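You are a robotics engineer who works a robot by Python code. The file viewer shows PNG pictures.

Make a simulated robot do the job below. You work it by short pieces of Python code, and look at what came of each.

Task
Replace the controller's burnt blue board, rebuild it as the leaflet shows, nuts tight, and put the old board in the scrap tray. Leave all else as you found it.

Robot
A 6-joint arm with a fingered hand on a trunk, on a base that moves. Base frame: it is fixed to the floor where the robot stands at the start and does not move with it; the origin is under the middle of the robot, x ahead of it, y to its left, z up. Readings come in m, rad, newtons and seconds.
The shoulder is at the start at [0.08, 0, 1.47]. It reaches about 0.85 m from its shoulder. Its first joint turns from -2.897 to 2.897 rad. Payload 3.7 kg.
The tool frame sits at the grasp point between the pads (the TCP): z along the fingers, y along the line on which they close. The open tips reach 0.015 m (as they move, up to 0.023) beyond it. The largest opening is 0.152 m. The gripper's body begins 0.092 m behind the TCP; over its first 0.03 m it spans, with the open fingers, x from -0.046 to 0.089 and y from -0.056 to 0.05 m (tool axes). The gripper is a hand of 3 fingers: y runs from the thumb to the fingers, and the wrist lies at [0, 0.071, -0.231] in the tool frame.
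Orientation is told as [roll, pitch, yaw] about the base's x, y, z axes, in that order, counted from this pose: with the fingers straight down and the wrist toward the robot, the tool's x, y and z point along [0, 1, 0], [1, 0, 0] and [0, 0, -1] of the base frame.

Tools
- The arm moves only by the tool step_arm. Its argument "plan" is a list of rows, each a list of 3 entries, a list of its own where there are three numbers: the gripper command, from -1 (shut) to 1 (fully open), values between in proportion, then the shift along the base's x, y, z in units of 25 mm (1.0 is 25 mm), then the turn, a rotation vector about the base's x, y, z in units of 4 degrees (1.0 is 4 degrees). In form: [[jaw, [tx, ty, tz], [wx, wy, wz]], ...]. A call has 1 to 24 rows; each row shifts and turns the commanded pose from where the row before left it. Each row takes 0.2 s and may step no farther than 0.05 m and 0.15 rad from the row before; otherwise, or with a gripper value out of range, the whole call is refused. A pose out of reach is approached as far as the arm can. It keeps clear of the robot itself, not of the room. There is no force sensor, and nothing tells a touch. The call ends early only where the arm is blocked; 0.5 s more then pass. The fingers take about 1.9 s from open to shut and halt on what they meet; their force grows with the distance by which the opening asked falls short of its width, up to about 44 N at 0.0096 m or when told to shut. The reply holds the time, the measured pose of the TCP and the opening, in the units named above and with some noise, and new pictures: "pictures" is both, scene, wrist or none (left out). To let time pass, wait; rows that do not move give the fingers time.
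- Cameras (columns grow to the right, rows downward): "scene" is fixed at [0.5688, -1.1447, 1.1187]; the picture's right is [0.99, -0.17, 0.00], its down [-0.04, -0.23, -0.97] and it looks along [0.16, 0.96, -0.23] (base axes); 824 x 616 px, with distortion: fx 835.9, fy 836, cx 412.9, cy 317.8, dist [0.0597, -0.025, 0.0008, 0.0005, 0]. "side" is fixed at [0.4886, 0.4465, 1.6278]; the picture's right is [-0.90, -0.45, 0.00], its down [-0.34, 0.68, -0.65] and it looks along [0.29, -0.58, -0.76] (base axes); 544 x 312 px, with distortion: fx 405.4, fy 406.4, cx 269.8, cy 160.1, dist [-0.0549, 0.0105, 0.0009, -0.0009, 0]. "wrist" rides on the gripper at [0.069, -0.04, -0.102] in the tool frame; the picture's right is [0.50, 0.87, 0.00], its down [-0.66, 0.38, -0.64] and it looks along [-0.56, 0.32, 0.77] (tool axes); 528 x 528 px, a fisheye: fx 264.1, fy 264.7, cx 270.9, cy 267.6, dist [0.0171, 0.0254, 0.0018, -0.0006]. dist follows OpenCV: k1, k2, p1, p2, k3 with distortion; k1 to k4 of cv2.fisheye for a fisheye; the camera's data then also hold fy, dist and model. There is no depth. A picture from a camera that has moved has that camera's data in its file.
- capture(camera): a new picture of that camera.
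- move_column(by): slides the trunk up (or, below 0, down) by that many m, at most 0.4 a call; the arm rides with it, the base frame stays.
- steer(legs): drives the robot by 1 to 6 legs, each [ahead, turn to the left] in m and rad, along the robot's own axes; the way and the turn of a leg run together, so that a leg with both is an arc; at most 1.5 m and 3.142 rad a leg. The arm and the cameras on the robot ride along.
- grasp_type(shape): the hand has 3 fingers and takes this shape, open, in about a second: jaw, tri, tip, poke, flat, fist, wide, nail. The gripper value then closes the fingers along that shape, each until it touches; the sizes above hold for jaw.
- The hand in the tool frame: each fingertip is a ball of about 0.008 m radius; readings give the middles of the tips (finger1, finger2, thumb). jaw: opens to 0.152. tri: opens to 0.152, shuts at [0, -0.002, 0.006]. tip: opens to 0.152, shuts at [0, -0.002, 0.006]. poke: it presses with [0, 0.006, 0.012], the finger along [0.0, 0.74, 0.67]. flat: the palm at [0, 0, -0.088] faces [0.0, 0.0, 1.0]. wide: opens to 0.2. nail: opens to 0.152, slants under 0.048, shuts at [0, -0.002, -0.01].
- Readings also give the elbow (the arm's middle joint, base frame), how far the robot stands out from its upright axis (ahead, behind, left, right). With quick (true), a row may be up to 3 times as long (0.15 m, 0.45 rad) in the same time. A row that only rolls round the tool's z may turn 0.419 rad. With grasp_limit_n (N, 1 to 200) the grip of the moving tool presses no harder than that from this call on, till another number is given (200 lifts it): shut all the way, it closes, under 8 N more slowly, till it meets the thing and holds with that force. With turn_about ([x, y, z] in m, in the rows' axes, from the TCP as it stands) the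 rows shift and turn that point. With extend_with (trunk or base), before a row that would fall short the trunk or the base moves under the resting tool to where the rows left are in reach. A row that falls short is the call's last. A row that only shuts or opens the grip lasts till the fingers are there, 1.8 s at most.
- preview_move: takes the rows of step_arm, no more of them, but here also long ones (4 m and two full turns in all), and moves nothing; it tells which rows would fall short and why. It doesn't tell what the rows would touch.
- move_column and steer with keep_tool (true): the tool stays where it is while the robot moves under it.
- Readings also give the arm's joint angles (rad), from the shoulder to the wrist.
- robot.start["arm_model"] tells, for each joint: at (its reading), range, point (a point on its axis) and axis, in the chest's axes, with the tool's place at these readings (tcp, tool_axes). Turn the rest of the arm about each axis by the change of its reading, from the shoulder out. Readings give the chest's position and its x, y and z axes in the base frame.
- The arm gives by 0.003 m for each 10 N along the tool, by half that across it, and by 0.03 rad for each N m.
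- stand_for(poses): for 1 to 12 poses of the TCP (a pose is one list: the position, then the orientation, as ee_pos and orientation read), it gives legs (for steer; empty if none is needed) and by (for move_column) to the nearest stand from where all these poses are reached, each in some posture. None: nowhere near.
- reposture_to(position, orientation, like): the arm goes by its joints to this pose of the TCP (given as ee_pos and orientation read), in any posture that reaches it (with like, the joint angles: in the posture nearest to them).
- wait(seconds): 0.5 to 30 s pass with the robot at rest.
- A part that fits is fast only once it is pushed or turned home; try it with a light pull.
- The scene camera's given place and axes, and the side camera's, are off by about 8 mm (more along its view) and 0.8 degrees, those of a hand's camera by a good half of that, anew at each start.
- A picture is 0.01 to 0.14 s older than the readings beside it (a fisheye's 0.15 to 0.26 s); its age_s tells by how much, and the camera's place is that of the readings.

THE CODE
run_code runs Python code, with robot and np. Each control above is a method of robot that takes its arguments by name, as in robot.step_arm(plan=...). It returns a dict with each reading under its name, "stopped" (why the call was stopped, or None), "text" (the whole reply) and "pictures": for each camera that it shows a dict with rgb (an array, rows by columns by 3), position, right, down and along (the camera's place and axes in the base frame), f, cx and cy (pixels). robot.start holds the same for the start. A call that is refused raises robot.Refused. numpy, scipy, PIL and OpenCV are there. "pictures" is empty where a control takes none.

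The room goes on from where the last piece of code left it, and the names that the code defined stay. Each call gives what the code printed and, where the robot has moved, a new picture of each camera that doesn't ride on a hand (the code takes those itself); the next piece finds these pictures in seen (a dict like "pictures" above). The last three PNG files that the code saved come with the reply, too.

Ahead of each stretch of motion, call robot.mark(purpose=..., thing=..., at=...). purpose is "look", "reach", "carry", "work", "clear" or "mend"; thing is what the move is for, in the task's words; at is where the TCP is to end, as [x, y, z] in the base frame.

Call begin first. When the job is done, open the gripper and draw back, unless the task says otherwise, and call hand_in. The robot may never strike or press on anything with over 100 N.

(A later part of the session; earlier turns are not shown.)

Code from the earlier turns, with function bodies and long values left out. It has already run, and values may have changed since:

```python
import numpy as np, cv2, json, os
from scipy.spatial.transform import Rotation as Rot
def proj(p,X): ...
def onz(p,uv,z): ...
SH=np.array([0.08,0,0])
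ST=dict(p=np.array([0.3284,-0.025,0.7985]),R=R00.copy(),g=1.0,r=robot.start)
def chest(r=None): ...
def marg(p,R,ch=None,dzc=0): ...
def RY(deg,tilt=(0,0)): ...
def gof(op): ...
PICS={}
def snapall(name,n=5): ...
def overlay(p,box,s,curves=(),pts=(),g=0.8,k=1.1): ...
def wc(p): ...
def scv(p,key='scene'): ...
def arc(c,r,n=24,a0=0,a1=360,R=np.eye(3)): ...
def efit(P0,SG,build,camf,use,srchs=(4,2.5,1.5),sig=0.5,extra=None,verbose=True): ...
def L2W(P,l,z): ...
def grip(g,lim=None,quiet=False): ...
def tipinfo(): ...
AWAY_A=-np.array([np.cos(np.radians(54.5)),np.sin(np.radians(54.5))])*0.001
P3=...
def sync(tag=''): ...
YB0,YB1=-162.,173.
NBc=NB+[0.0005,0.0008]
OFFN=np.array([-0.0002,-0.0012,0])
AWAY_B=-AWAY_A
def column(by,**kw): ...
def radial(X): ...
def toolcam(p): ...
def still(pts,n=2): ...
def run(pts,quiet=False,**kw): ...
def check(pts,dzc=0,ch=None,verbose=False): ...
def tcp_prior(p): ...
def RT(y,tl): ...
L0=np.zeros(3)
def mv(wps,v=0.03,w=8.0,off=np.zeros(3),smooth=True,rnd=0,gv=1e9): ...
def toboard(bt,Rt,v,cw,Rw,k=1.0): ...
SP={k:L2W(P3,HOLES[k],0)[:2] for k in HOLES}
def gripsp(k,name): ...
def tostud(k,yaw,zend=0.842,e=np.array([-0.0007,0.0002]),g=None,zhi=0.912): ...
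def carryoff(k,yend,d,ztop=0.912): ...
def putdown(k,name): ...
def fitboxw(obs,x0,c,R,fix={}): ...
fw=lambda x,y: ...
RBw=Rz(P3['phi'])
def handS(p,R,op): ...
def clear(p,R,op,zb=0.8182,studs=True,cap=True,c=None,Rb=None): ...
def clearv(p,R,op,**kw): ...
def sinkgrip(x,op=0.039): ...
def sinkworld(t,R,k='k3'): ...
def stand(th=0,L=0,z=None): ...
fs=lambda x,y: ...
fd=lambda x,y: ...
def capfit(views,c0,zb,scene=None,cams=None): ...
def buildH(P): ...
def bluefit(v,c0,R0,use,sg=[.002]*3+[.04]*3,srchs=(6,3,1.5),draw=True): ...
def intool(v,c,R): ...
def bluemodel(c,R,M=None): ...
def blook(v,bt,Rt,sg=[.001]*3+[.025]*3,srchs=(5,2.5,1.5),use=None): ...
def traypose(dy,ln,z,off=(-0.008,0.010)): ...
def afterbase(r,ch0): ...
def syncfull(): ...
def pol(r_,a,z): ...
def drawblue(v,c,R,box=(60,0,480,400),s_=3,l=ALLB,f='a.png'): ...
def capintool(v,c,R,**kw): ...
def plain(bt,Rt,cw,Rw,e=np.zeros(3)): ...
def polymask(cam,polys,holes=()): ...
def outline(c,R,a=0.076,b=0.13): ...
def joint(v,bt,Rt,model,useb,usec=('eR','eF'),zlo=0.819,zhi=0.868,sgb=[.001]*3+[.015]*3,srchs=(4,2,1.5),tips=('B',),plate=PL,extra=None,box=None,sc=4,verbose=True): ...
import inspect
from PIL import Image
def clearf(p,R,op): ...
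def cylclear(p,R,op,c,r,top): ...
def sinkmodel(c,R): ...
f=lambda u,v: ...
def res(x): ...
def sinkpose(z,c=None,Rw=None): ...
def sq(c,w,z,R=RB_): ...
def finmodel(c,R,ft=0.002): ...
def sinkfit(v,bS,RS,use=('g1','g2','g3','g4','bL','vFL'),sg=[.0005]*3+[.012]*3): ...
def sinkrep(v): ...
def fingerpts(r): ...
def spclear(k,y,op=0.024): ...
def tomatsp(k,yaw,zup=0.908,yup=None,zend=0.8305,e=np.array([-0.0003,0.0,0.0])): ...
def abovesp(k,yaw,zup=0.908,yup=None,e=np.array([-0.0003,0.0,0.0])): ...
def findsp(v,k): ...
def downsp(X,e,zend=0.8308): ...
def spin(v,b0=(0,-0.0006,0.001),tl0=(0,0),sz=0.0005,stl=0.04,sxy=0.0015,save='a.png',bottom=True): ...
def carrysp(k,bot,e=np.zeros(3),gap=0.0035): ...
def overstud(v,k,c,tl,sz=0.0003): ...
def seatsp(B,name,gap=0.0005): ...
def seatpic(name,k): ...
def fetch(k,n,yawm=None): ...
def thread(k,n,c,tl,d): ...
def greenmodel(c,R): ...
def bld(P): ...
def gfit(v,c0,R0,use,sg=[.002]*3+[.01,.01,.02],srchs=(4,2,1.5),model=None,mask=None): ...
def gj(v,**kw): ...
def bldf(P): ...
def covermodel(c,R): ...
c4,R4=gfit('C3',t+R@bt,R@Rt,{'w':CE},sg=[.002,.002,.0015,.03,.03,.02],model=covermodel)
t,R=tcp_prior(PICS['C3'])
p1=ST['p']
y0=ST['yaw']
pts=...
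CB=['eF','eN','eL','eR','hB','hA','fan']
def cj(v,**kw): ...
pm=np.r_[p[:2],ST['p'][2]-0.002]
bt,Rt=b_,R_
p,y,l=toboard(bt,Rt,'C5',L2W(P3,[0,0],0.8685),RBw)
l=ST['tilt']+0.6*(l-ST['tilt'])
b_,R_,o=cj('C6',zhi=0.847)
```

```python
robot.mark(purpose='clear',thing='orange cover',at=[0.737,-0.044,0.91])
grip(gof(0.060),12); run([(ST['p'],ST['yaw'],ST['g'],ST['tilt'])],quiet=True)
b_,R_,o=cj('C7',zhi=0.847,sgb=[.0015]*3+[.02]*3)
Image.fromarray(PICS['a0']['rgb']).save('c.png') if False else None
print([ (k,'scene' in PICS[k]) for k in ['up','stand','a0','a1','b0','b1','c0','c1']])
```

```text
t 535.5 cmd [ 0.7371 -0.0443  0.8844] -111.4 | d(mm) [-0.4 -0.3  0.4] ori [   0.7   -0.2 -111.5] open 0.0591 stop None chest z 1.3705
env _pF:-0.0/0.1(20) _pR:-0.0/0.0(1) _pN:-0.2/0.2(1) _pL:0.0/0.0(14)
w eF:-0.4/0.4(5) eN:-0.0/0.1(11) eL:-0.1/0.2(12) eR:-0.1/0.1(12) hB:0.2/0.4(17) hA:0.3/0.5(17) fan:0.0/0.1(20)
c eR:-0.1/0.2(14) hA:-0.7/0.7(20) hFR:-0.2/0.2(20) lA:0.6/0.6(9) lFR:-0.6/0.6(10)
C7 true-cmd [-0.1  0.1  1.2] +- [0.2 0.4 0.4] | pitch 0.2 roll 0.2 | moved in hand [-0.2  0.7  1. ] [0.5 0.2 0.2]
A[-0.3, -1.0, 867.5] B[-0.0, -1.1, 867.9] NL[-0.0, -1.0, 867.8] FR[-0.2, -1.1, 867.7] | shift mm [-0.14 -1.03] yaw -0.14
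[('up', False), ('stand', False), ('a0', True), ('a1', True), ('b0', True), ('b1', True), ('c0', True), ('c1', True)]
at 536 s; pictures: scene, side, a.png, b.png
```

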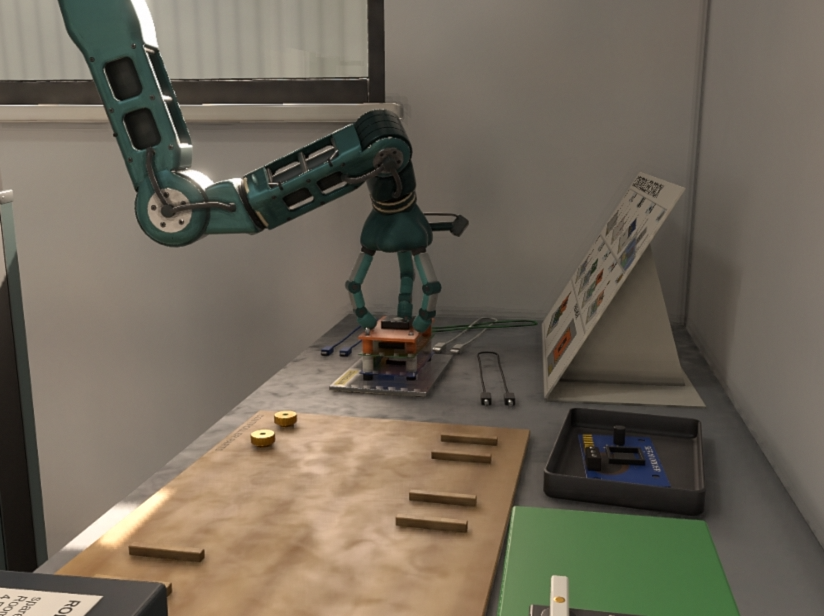

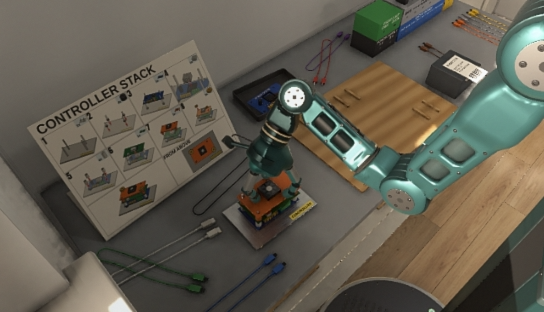

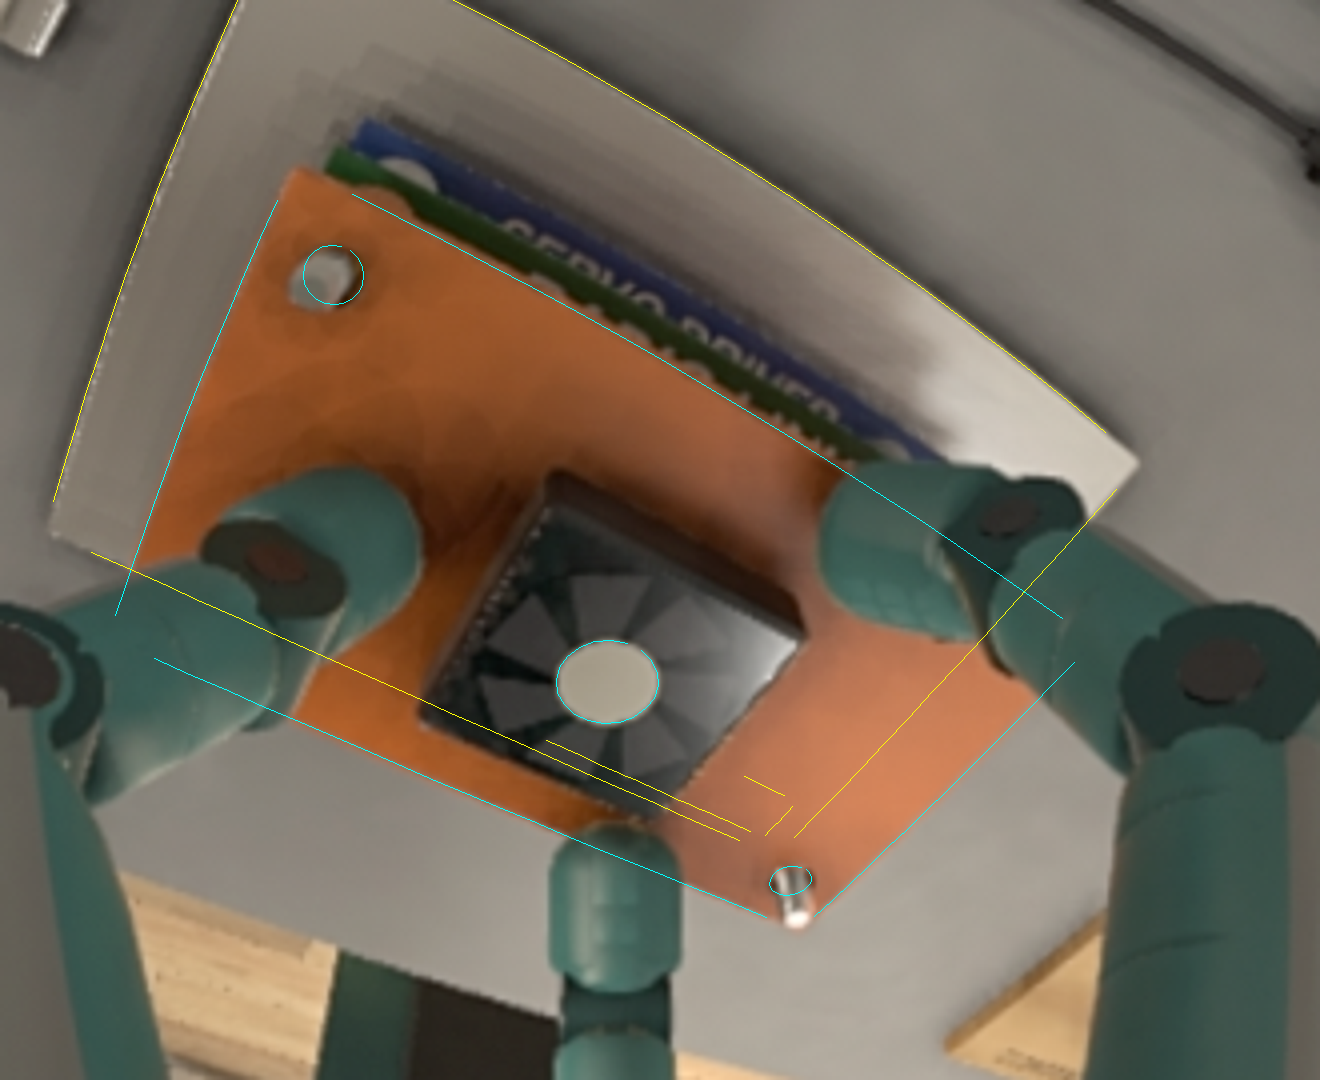

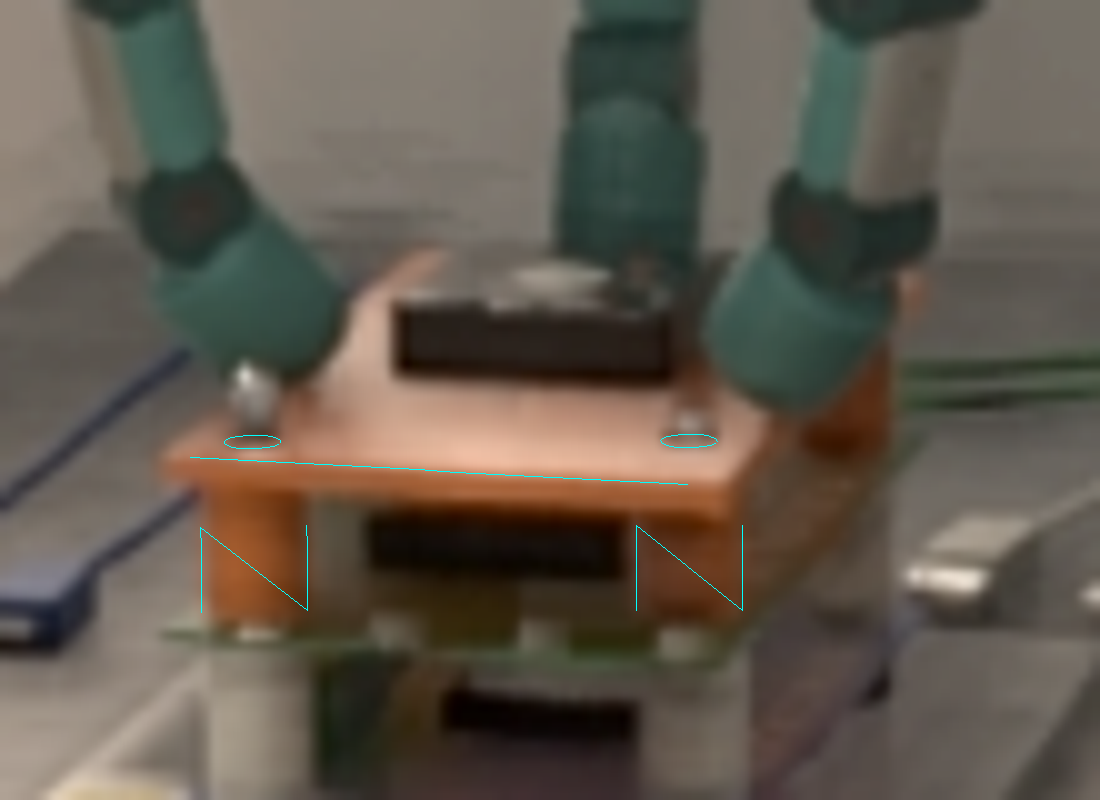

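```python
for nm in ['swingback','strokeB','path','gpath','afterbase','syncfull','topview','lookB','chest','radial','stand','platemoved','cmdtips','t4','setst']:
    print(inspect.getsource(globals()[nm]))
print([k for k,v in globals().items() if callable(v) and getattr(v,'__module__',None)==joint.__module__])
print(AWAY_A,AWAY_B,NBc,OFFN,SP)
sh=chest()[0]+chest()[1]@SH; print(sh,SH)
for dz in np.arange(-0.66,-0.42,0.02):
    row=[]
    for r in np.arange(0.36,0.60,0.01):
        m=min(marg(sh+[r,0,dz],RY(y))[1] for y in range(-120,121,15))
        if m>0.02: row.append((round(r,2),round(float(m),2)))
    print(round(dz,2),[(float(a),b) for a,b in row])
```

```text
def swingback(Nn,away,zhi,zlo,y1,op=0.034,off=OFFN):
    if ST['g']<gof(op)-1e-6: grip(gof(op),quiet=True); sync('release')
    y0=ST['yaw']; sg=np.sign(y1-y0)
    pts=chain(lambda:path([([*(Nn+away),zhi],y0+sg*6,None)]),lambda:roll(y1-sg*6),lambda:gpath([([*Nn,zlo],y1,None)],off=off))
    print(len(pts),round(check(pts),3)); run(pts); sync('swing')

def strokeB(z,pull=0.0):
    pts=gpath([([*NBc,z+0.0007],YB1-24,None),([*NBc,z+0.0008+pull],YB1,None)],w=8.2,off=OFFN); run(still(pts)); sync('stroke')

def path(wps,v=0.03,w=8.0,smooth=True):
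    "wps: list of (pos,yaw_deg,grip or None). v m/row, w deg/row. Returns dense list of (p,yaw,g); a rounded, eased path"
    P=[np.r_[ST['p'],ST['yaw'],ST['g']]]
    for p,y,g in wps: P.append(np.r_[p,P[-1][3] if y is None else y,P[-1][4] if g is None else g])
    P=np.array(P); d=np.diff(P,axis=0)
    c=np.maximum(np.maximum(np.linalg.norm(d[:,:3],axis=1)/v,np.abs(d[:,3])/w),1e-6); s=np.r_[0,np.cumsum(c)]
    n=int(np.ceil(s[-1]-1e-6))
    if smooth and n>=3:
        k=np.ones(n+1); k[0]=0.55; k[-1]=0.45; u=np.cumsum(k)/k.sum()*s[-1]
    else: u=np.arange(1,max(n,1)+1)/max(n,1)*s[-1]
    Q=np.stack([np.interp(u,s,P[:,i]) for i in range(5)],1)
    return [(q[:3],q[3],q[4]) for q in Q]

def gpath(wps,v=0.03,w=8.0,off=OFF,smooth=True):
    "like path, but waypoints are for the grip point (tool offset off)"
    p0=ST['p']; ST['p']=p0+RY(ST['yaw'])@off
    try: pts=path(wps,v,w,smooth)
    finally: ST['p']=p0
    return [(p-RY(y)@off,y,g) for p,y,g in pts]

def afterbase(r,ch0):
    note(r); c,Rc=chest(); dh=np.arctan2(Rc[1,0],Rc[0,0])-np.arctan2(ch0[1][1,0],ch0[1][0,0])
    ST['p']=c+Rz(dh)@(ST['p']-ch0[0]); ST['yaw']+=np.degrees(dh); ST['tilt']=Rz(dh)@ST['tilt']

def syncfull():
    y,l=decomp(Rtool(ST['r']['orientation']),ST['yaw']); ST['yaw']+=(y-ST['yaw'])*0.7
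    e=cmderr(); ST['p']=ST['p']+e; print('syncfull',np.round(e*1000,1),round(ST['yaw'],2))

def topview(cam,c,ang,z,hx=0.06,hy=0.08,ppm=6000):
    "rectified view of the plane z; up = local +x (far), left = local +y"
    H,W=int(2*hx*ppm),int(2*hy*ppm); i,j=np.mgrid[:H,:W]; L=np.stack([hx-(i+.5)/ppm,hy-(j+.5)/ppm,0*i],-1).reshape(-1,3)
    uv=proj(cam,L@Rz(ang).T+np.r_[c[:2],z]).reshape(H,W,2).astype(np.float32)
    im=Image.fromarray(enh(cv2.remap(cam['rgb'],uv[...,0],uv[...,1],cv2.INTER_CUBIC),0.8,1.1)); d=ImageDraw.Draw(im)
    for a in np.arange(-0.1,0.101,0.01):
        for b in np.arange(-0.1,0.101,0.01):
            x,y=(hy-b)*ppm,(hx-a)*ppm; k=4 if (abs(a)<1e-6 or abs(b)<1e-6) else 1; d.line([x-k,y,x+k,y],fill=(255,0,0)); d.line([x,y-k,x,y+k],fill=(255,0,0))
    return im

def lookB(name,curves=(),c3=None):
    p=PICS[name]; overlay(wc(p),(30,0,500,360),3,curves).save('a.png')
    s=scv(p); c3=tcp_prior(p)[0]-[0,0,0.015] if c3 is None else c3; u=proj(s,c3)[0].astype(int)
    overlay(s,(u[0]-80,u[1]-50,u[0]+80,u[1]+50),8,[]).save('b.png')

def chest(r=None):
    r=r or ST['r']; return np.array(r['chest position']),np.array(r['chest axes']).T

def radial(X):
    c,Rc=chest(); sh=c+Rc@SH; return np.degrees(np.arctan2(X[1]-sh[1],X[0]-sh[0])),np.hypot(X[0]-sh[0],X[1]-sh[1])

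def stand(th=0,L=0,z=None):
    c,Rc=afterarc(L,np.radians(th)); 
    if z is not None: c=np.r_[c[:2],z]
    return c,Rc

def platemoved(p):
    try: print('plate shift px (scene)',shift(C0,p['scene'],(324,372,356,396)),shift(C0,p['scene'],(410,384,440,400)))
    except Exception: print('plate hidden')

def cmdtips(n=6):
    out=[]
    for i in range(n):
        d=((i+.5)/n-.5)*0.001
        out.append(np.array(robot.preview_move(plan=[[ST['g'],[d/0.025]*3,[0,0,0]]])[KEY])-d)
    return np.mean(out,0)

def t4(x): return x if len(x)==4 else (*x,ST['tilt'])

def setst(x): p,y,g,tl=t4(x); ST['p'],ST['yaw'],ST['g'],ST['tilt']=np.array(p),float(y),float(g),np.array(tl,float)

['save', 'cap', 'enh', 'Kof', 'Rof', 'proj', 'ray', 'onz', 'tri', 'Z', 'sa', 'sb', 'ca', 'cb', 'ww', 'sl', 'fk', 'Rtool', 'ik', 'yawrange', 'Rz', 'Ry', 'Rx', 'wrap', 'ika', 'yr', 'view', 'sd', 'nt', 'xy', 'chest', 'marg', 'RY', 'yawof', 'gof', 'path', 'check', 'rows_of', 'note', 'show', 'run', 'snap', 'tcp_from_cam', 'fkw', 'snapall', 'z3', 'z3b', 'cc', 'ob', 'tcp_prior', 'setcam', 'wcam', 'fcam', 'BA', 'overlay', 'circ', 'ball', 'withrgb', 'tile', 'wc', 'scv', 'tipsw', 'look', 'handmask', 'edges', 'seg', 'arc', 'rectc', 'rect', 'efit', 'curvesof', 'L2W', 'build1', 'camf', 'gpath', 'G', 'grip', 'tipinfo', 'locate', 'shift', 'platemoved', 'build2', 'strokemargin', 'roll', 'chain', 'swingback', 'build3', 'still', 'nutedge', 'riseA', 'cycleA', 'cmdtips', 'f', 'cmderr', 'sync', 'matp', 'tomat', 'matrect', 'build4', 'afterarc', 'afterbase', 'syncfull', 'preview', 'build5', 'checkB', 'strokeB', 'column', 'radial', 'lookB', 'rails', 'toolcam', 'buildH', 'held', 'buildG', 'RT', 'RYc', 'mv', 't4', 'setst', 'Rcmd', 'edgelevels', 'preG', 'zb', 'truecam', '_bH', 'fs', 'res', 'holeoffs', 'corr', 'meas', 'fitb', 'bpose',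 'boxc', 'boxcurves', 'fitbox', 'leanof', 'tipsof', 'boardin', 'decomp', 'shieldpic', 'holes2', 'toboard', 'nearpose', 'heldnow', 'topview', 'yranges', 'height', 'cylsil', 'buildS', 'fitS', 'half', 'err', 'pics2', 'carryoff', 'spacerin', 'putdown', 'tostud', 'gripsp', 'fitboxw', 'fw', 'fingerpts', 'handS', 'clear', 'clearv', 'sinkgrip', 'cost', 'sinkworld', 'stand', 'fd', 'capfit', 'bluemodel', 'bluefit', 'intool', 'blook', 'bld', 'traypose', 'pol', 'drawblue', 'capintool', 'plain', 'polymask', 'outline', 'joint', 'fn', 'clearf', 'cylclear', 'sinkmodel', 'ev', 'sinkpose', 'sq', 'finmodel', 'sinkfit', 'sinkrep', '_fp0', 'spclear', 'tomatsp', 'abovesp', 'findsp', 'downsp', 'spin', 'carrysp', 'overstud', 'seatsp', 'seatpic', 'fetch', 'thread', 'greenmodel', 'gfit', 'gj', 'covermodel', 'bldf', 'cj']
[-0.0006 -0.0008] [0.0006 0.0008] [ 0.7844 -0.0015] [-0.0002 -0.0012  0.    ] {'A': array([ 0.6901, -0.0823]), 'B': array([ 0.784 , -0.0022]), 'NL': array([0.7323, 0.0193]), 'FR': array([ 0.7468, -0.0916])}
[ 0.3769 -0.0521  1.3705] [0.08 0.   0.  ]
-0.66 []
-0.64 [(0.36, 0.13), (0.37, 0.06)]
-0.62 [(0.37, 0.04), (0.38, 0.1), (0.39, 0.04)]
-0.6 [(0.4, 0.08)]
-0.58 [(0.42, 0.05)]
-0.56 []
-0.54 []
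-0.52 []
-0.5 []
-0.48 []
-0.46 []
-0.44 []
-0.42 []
at 536 s; pictures: none, as the robot has not moved
```

```python
print(P3,YB1)
for k in ['a5','a6','a7','a8','a9','a10','a11','a12','a13','a14','a15','m1','m2','m3','b0','b1','b2','b3','b4','m4']: print(k,PICS[k]['cmd'][0],round(PICS[k]['cmd'][1],1),round((PICS[k]['cmd'][2]+1)/2*0.152,4),PICS[k]['r']['opening'],PICS[k]['r']['chest position'])
ims=[Image.fromarray(PICS[k]['rgb']).crop((190,150,370,330)).resize((540,540),Image.BICUBIC) for k in ('b0','b1','b3','m4')]
W=Image.new('RGB',(1080,1080))
for i,m in enumerate(ims): W.paste(m,(540*(i%2),540*(i//2)))
W.save('a.png')
```

```text
{'c': array([ 0.737 , -0.0423]), 'phi': array(-0.3943), 'zp': array(0.8066), 'po': array([-0.0051,  0.0002]), 'ps': array([0.1305, 0.1898]), 'zc': array(0.8675), 'co': array([-0.0001, -0.0001]), 'cs': array([0.0762, 0.1309]), 'cphi': array(0.0011), 'zn': array(0.8813), 'rn': array(0.012), 'rh': array(0.0032), 'rch': array(0.0036), 'sA': array([-0.028 , -0.0549]), 'sB': array([0.0279, 0.0549]), 'sNL': array([-0.0279,  0.0551]), 'sFR': array([ 0.0282, -0.0417]), 'mw': array([ 0.0021, -0.003 , -0.0056, -0.0034, -0.0001,  0.0027]), 'mat': array([ 0.5501, -0.1855,  0.8056]), 'mphi': array(-0.3872), 'd_a0': array([-0.0001, -0.0001, -0.0001, -0.0004, -0.0002,  0.0004]), 'd_a1': array([ 0.0004, -0.0001,  0.0001, -0.0008, -0.0016, -0.0005]), 'd_a2': array([-0.0005,  0.0001,  0.0002,  0.0008,  0.0004,  0.0014]), 'd_a3': array([ 0.0001,  0.0001, -0.0001,  0.0002,  0.0004,  0.0004]), 'rise': array(0.005), 'fo': array([ 0.    , -0.0002]), 'zf': array(0.88), 'rf': array(0.0068), 'd_a5': array([-0.0003, -0.0001, -0.0005, -0.0008,  0.0013, -0.0028]), 'lo': array([-0.0593, -0.0548]), 'ls': array([0.0139, 0.0657]), 'S': array([ 0.5794, -0.2461,  0.8195]),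 'go': array([0., 0.]), 'zg': 0.8438371139128571, 'gphi': 0.0, 'gs': array([0.076, 0.13 ])} 173.0
a5 [ 0.692  -0.0865  0.8845] -55.0 0.0 0.023 [0.2324, -0.0432, 1.4692]
a6 [ 0.6866 -0.0824  0.8845] -172.0 0.037 0.0362 [0.231, -0.0411, 1.4711]
a7 [ 0.6868 -0.0824  0.898 ] -172.0 0.037 0.0361 [0.2089, -0.0331, 1.4702]
a8 [ 0.686  -0.0823  0.8848] -172.0 0.0 0.0178 [0.2084, -0.033, 1.4702]
a9 [ 0.686  -0.0805  0.8875] 164.0 0.0 0.0164 [0.2083, -0.0315, 1.4698]
a10 [ 0.686  -0.0824  0.8855] -172.0 0.034 0.0342 [0.2075, -0.0331, 1.4696]
a11 [ 0.6867 -0.081   0.8875] 164.0 0.019 0.0175 [0.2081, -0.0338, 1.4704]
a12 [ 0.6875 -0.0812  0.8887] 164.0 0.019 0.0214 [0.2082, -0.0326, 1.4694]
a13 [ 0.6872 -0.0818  0.8876] 164.0 0.019 0.0215 [0.2089, -0.0333, 1.4715]
a14 [ 0.6872 -0.0814  0.8884] 163.0 0.019 0.0246 [0.2096, -0.0339, 1.4743]
a15 [ 0.6885 -0.0818  0.8899] 163.0 0.019 0.0262 [0.2077, -0.033, 1.4743]
m1 [ 0.5791 -0.2477  0.8355] -89.1 0.019 0.0266 [0.2075, -0.033, 1.4743]
m2 [ 0.5795 -0.2477  0.8232] -89.1 0.019 0.0266 [0.2074, -0.0331, 1.4743]
m3 [ 0.5802 -0.2477  0.823 ] -89.1 0.038 0.0372 [0.2074, -0.0331, 1.4743]
b0 [ 0.7832 -0.0057  0.9154] -158.9 0.038 0.0379 [0.2957, -0.0504, 1.4753]
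b1 [ 0.7823 -0.0028  0.885 ] -162.0 0.018 0.0228 [0.2962, -0.0505, 1.4742]
b2 [ 0.7832 -0.0014  0.8849] 173.0 0.018 0.0223 [0.295, -0.0506, 1.4735]
b3 [ 0.7835 -0.0014  0.8848] 173.0 0.019 0.0239 [0.2955, -0.0498, 1.474]
b4 [ 0.7818 -0.0014  0.8899] 173.0 0.019 0.0228 [0.2953, -0.05, 1.4735]
m4 [ 0.555  -0.3046  0.8228] 100.0 0.038 0.0373 [0.2961, -0.0508, 1.3908]
at 536 s; pictures: a.png
```

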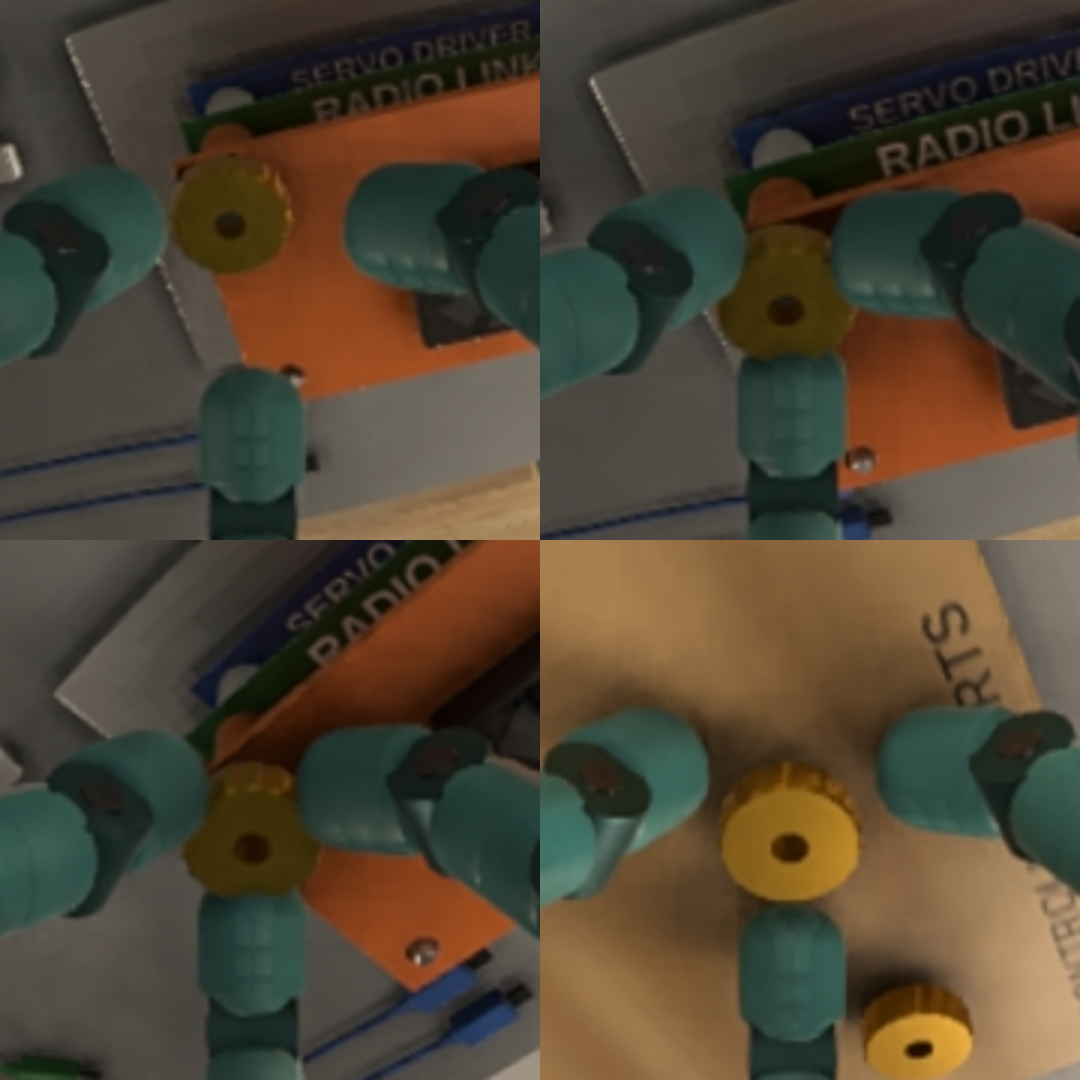

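```python
NM=dict(A=np.array([0.5794,-0.2461,0.8195]),B=np.array([0.5549,-0.3063,0.8195]))
sync(); g0=ST['p'].copy(); yN=-172; X=NM['B']-RY(yN)@OFFN; top=np.r_[X[:2],0.848]
pts=mv([(g0+[0,0,0.008],None,None,None,0.008),(np.r_[g0[:2],0.908],None,None,None,0.014),(np.r_[(g0*0.7+top*0.3)[:2],0.908],-140,gof(0.048),L0,0.035),(np.r_[(g0*0.08+top*0.92)[:2],0.866],yN,gof(0.038),None,0.035),(top,yN,None,None,0.015)],rnd=0.7)
print(len(pts),check(pts))
for x in pts: print(np.round(x[0],4),round(x[1],1),round(marg(x[0],RT(x[1],x[3]))[1],2))
assert check(pts)>0.05
robot.mark(purpose='reach',thing='nut',at=[float(X[0]),float(X[1]),0.8235])
run(still(pts,2)); sync()
def nutmodel(c,R=np.eye(3)):
    return {'o':arc(c,0.012,30,R=R),'i':arc(c,0.0031,16,R=R)}
def findnut(v,X):
    cam=wc(v); bld=lambda P:nutmodel(np.r_[P['c'],X[2]])
    Q,S=efit(dict(c=X[:2]),dict(c=0.003),bld,lambda P,k_:dict(cam),{v:['o','i']},srchs=(5,2.5,1.5)); c=np.r_[Q['c'],X[2]]
    B=bld(Q); u=proj(cam,c)[0].astype(int); overlay(cam,(u[0]-50,u[1]-50,u[0]+50,u[1]+50),8,[B['o'][0],B['i'][0]]).save('a.png')
    e=tcp_prior(PICS[v])[0]-ST['p']; print('nut',c,'vs expected',np.round((c-X)*1000,1),'arm err',np.round(e*1000,1)); return c,e
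snapall('N0'); X,e=findnut('N0',NM['B'])
overlay(scv('N0'),(255,395,315,440),16,[]).save('b.png')
```

```text
15 0.183
[ 0.7371 -0.0443  0.8887] -111.4 0.22
[ 0.7369 -0.0445  0.8994] -111.5 0.19
[ 0.7308 -0.0534  0.9072] -114.7 0.18
[ 0.7167 -0.0735  0.908 ] -122.0 0.2
[ 0.7018 -0.0949  0.908 ] -129.8 0.23
[ 0.6865 -0.1167  0.9075] -137.4 0.25
[ 0.6691 -0.1416  0.9032] -143.6 0.27
[ 0.6501 -0.1688  0.8962] -149.0 0.28
[ 0.6311 -0.196   0.8892] -154.4 0.29
[ 0.6121 -0.2232  0.8821] -159.7 0.3
[ 0.5931 -0.2504  0.8751] -165.1 0.31
[ 0.5751 -0.2762  0.868 ] -170.0 0.32
[ 0.5636 -0.2925  0.8601] -172.0 0.33
[ 0.5568 -0.3023  0.8518] -172.0 0.34
[ 0.5537 -0.3067  0.848 ] -172.0 0.34
t 539.3 cmd [ 0.5537 -0.3067  0.848 ] -172.0 | d(mm) [-0.3  0.8 -0.2] ori [   0.7    0.5 -171.8] open 0.0381 stop None chest z 1.3705
N0 o:-0.2/0.3(30) i:0.2/0.3(16)
nut [ 0.5553 -0.3041  0.8195] vs expected [0.4 2.2 0. ] arm err [ 0.   0.7 -0.3]
at 539 s; pictures: scene, side, a.png, b.png
```

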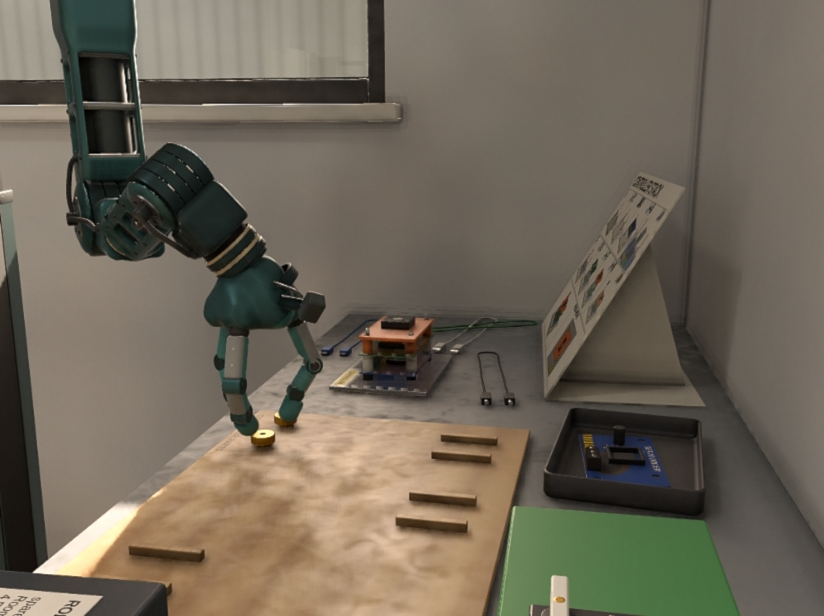

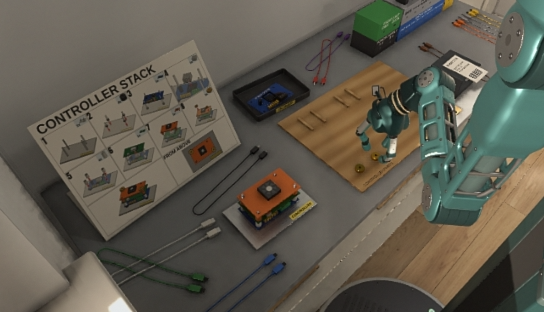

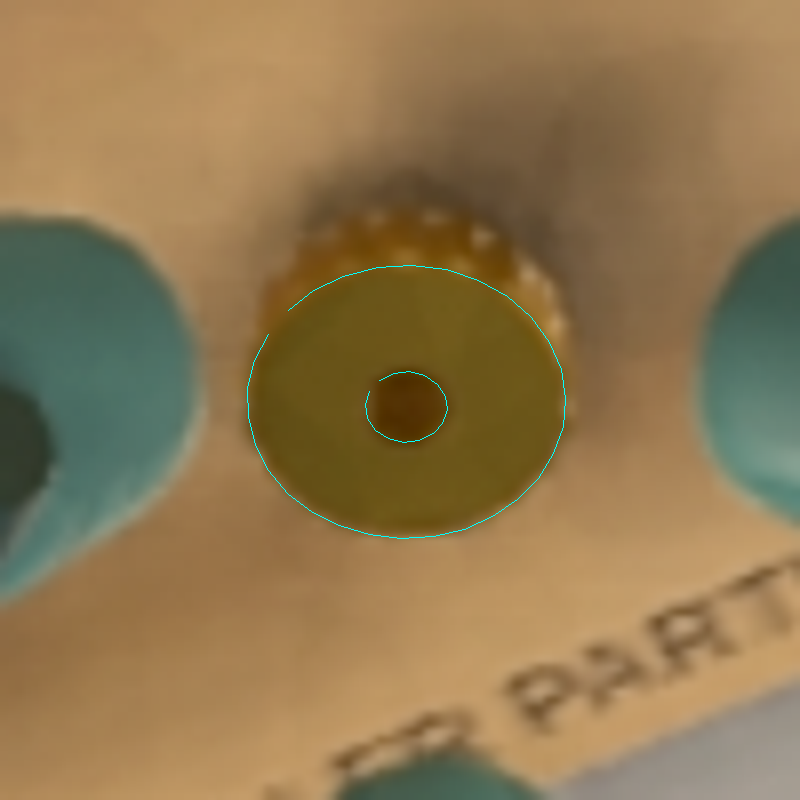

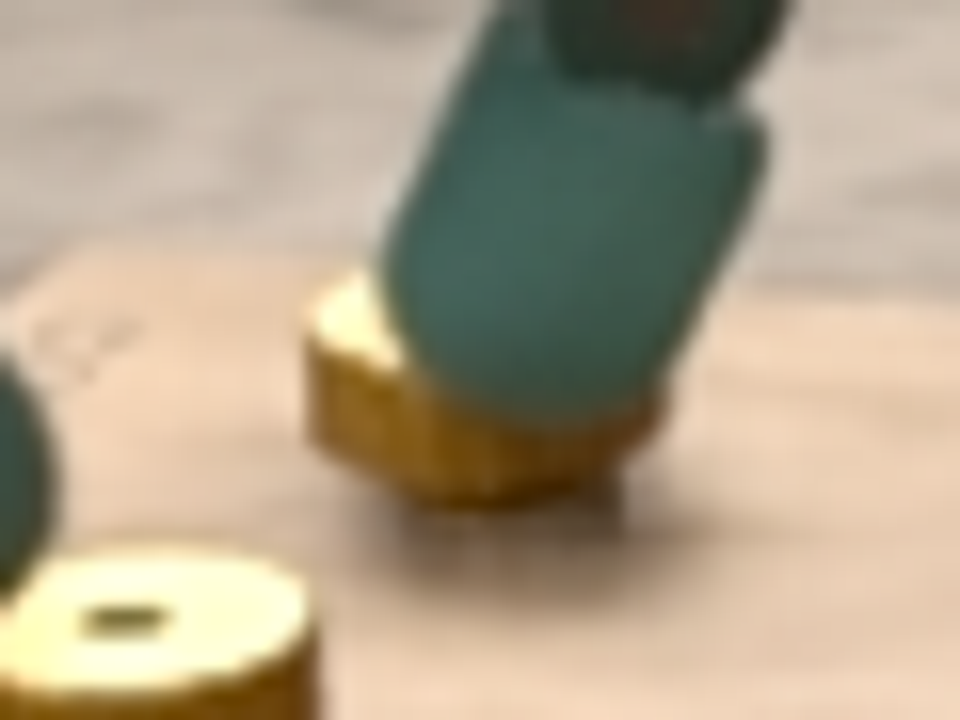

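```python
def nutin(v,b0=(0,-0.0005,0.004),sz=0.0005,save='a.png',sxy=0.0015,stl=0.02,tl0=(0,0),srchs=(4,2.5,1.5)):
    tc=toolcam(PICS[v]); tc['mask']=np.zeros((528,528),bool)
    h=cv2.cvtColor(cv2.GaussianBlur(tc['rgb'],(0,0),0.8),cv2.COLOR_RGB2HSV)
    bld=lambda P:nutmodel(P['c'],Rot.from_rotvec([*P['tl'],0]).as_matrix())
    # start: the dark bore
    u=proj(tc,b0)[0]; g=cv2.GaussianBlur(tc['rgb'].astype(np.float32),(0,0),2.2)[...,1]; yy,xx=np.mgrid[:528,:528]; g=np.where(np.hypot(xx-u[0],yy-u[1])<8,g,999); j,i=np.unravel_index(g.argmin(),g.shape)
    c0=onz(tc,[i,j],b0[2])
    Q,S=efit(dict(c=c0,tl=np.array(tl0,float)),dict(c=[sxy,sxy,sz],tl=stl),bld,lambda P,k:dict(tc),{v:['o','i']},srchs=(2.5,2,1.5))
    print(v,'nut top in tool',np.round(Q['c']*1000,2),np.round(S['c']*1000,2),'tilt',np.round(np.degrees(Q['tl']),1))
    B=bld(Q); u=proj(tc,[0,0,0.006])[0].astype(int); overlay(tc,(u[0]-45,u[1]-50,u[0]+45,u[1]+40),9,[B[k][0] for k in B]).save(save)
    return Q['c'],Q['tl']
def downnut(X,e,zend=0.8235):
    G=np.r_[X[:2]-e[:2],0]
    run(still(mv([(G+[0,0,0.838],None,None,None,0.009),(G+[0,0,zend],None,None,None,0.006)],off=OFFN*0.5,smooth=False),2),quiet=True)
downnut(X+[0.0003,-0.0003,0],e)
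snapall('N1'); c,tl=nutin('N1',save='c.png'); assert np.linalg.norm(c[:2])<0.0025
grip(gof(0.019),12,quiet=True); run([(ST['p'],ST['yaw'],ST['g'],ST['tilt'])]); tipinfo(); sync('grip')
snapall('N2'); c,tl=nutin('N2',b0=c)
```

```text
N1 o:0.1/0.2(30) i:-0.2/0.2(16)
N1 nut top in tool [ 0.74 -0.15  4.06] [0.3  0.2  0.45] tilt [0.1 0.2]
t 542.1 cmd [ 0.555  -0.3053  0.8235] -172.0 | d(mm) [-1.4  0.9 -0.2] ori [   0.7    0.5 -171.8] open 0.0234 stop None chest z 1.3703
tips [[15.1, 8.0, 4.9], [-16.4, 11.0, 4.5], [-0.2, -16.6, 5.9]] centre [-1.4  1.2] r 17.9
N2 o:-0.0/0.2(26) i:-0.1/0.3(16)
N2 nut top in tool [-2.76  1.71  4.05] [0.33 0.22 0.45] tilt [-0.1 -0.1]
at 542 s; pictures: scene, side, c.png, a.png
```

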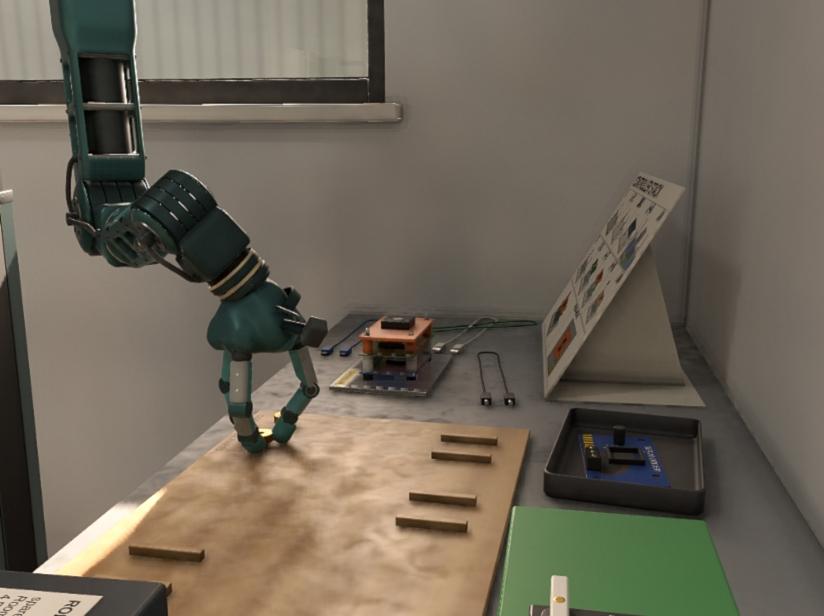

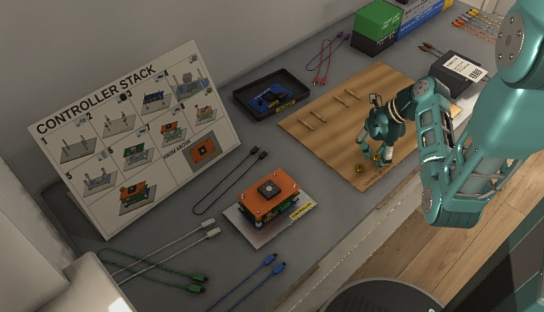

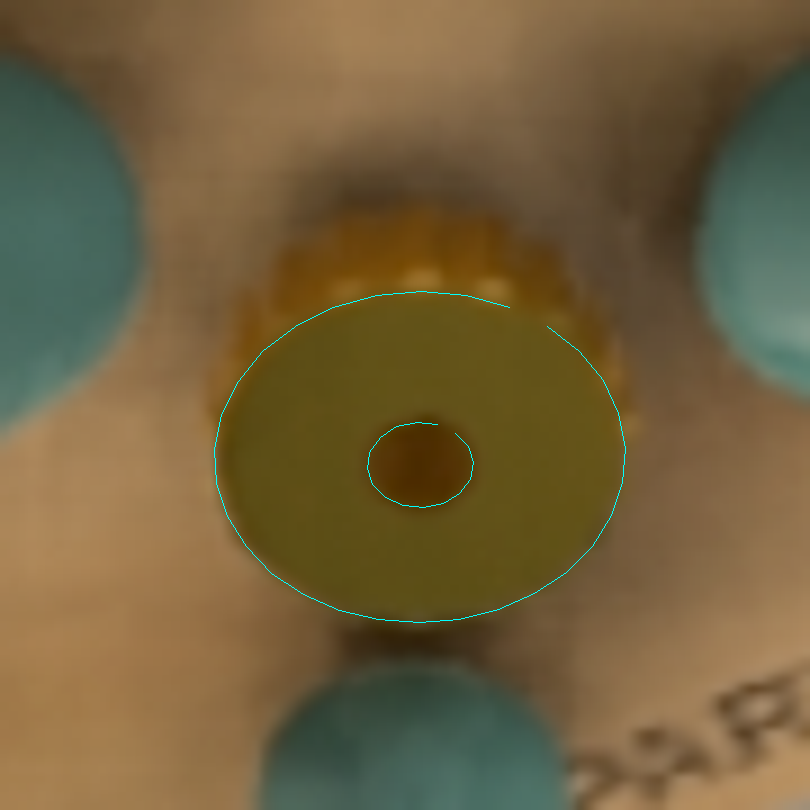

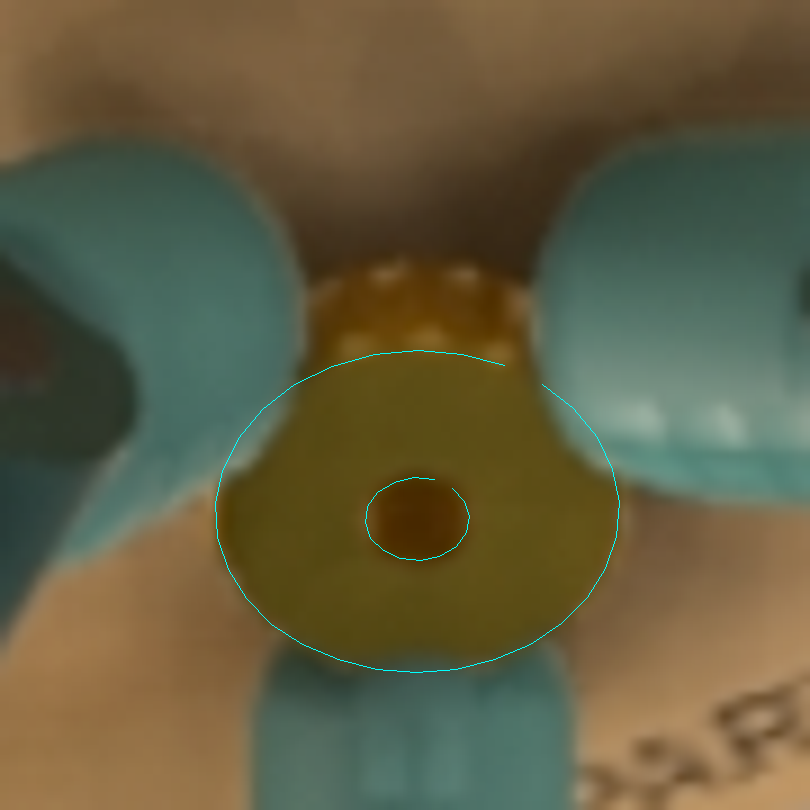

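```python
robot.mark(purpose='carry',thing='nut',at=[0.784,-0.002,0.889])
column(0.104); tipinfo()
snapall('N3'); c,tl=nutin('N3',b0=(-0.002,0.0012,0.003),sz=0.001)
sh=chest()[0]+chest()[1]@SH; print(sh,radial(SP['B']),radial(ST['p']))
def pol_(r,th,z): return np.r_[sh[:2]+r*np.array([np.cos(np.radians(th)),np.sin(np.radians(th))]),z]
off=np.array([-0.0016,0.0012,0])
wp=[(pol_(0.36,-50,0.905),-140,None,None,0.03),(pol_(0.408,-42,0.885),-95,None,None,0.03),(pol_(0.408,-33,0.884),-20,None,None,0.03),(pol_(0.412,-23,0.888),45,None,None,0.03),(pol_(0.418,-12,0.906),100,None,None,0.03),(pol_(0.412,4,0.908),166,None,None,0.03),(np.r_[SP['B'],0.899],173,None,None,0.008)]
pts=mv(wp,w=14,off=off,rnd=0.6); print(len(pts),check(pts))
for x in pts: print(np.round(x[0],4),round(x[1],1),round(marg(x[0],RT(x[1],x[3]))[1],2))
overlay(scv('N3'),(220,290,300,370),12,[]).save('b.png')
```

```text
sync column [ 0.2  0.7 -0. ]
t 544.0 cmd [ 0.5553 -0.3046  0.9275] -172.0 | d(mm) [-0.7  1.  -1. ] ori [   0.7    0.5 -171.8] open 0.0233 stop None chest z 1.4732
tips [[15.1, 8.0, 4.9], [-16.4, 11.0, 4.5], [-0.2, -16.6, 5.9]] centre [-1.4  1.2] r 17.9
N3 o:-0.1/0.4(27) i:-0.2/0.2(16)
N3 nut top in tool [-1.95  1.24  2.79] [0.52 0.32 0.76] tilt [-0.1  0.4]
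[ 0.3777 -0.0507  1.4732] (np.float64(6.80020473773703), np.float64(0.40919158782054466)) (np.float64(-55.03620725202177), np.float64(0.3098298639719608))
28 0.035
[ 0.5687 -0.31    0.9221] -164.3 0.37
[ 0.593  -0.3197  0.9123] -150.4 0.29
[ 0.6167 -0.3259  0.9036] -136.4 0.22
[ 0.6391 -0.3252  0.8972] -122.5 0.17
[ 0.6613 -0.3239  0.891 ] -108.5 0.13
[ 0.6805 -0.321   0.8859] -94.5 0.11
[ 0.6898 -0.3125  0.8848] -80.6 0.08
[ 0.6966 -0.3028  0.8846] -66.6 0.05
[ 0.7034 -0.2931  0.8844] -52.7 0.04
[ 0.7102 -0.2836  0.8842] -38.7 0.04
[ 0.717  -0.274   0.8841] -24.8 0.04
[ 0.7242 -0.2625  0.8846] -10.8 0.04
[ 0.7318 -0.2496  0.8854] 3.1 0.05
[ 0.7394 -0.2368  0.8863] 17.1 0.08
[ 0.7471 -0.2241  0.8871] 31.1 0.13
[ 0.7549 -0.2104  0.8886] 45.0 0.2
[ 0.7625 -0.1931  0.8926] 59.0 0.27
[ 0.7701 -0.1748  0.8971] 72.9 0.35
[ 0.7778 -0.1564  0.9017] 86.9 0.44
[ 0.7843 -0.1368  0.9054] 100.8 0.54
[ 0.7861 -0.1135  0.9064] 114.8 0.64
[ 0.787  -0.0892  0.9069] 128.7 0.74
[ 0.7879 -0.0648  0.9073] 142.7 0.66
[ 0.7889 -0.0403  0.9077] 156.7 0.45
[ 0.7888 -0.0222  0.9068] 166.3 0.29
[ 0.7873 -0.0143  0.9037] 169.3 0.25
[ 0.7857 -0.0072  0.9005] 171.9 0.21
[ 0.785 -0.004  0.899] 173.0 0.2
at 544 s; pictures: scene, side, a.png, b.png
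```

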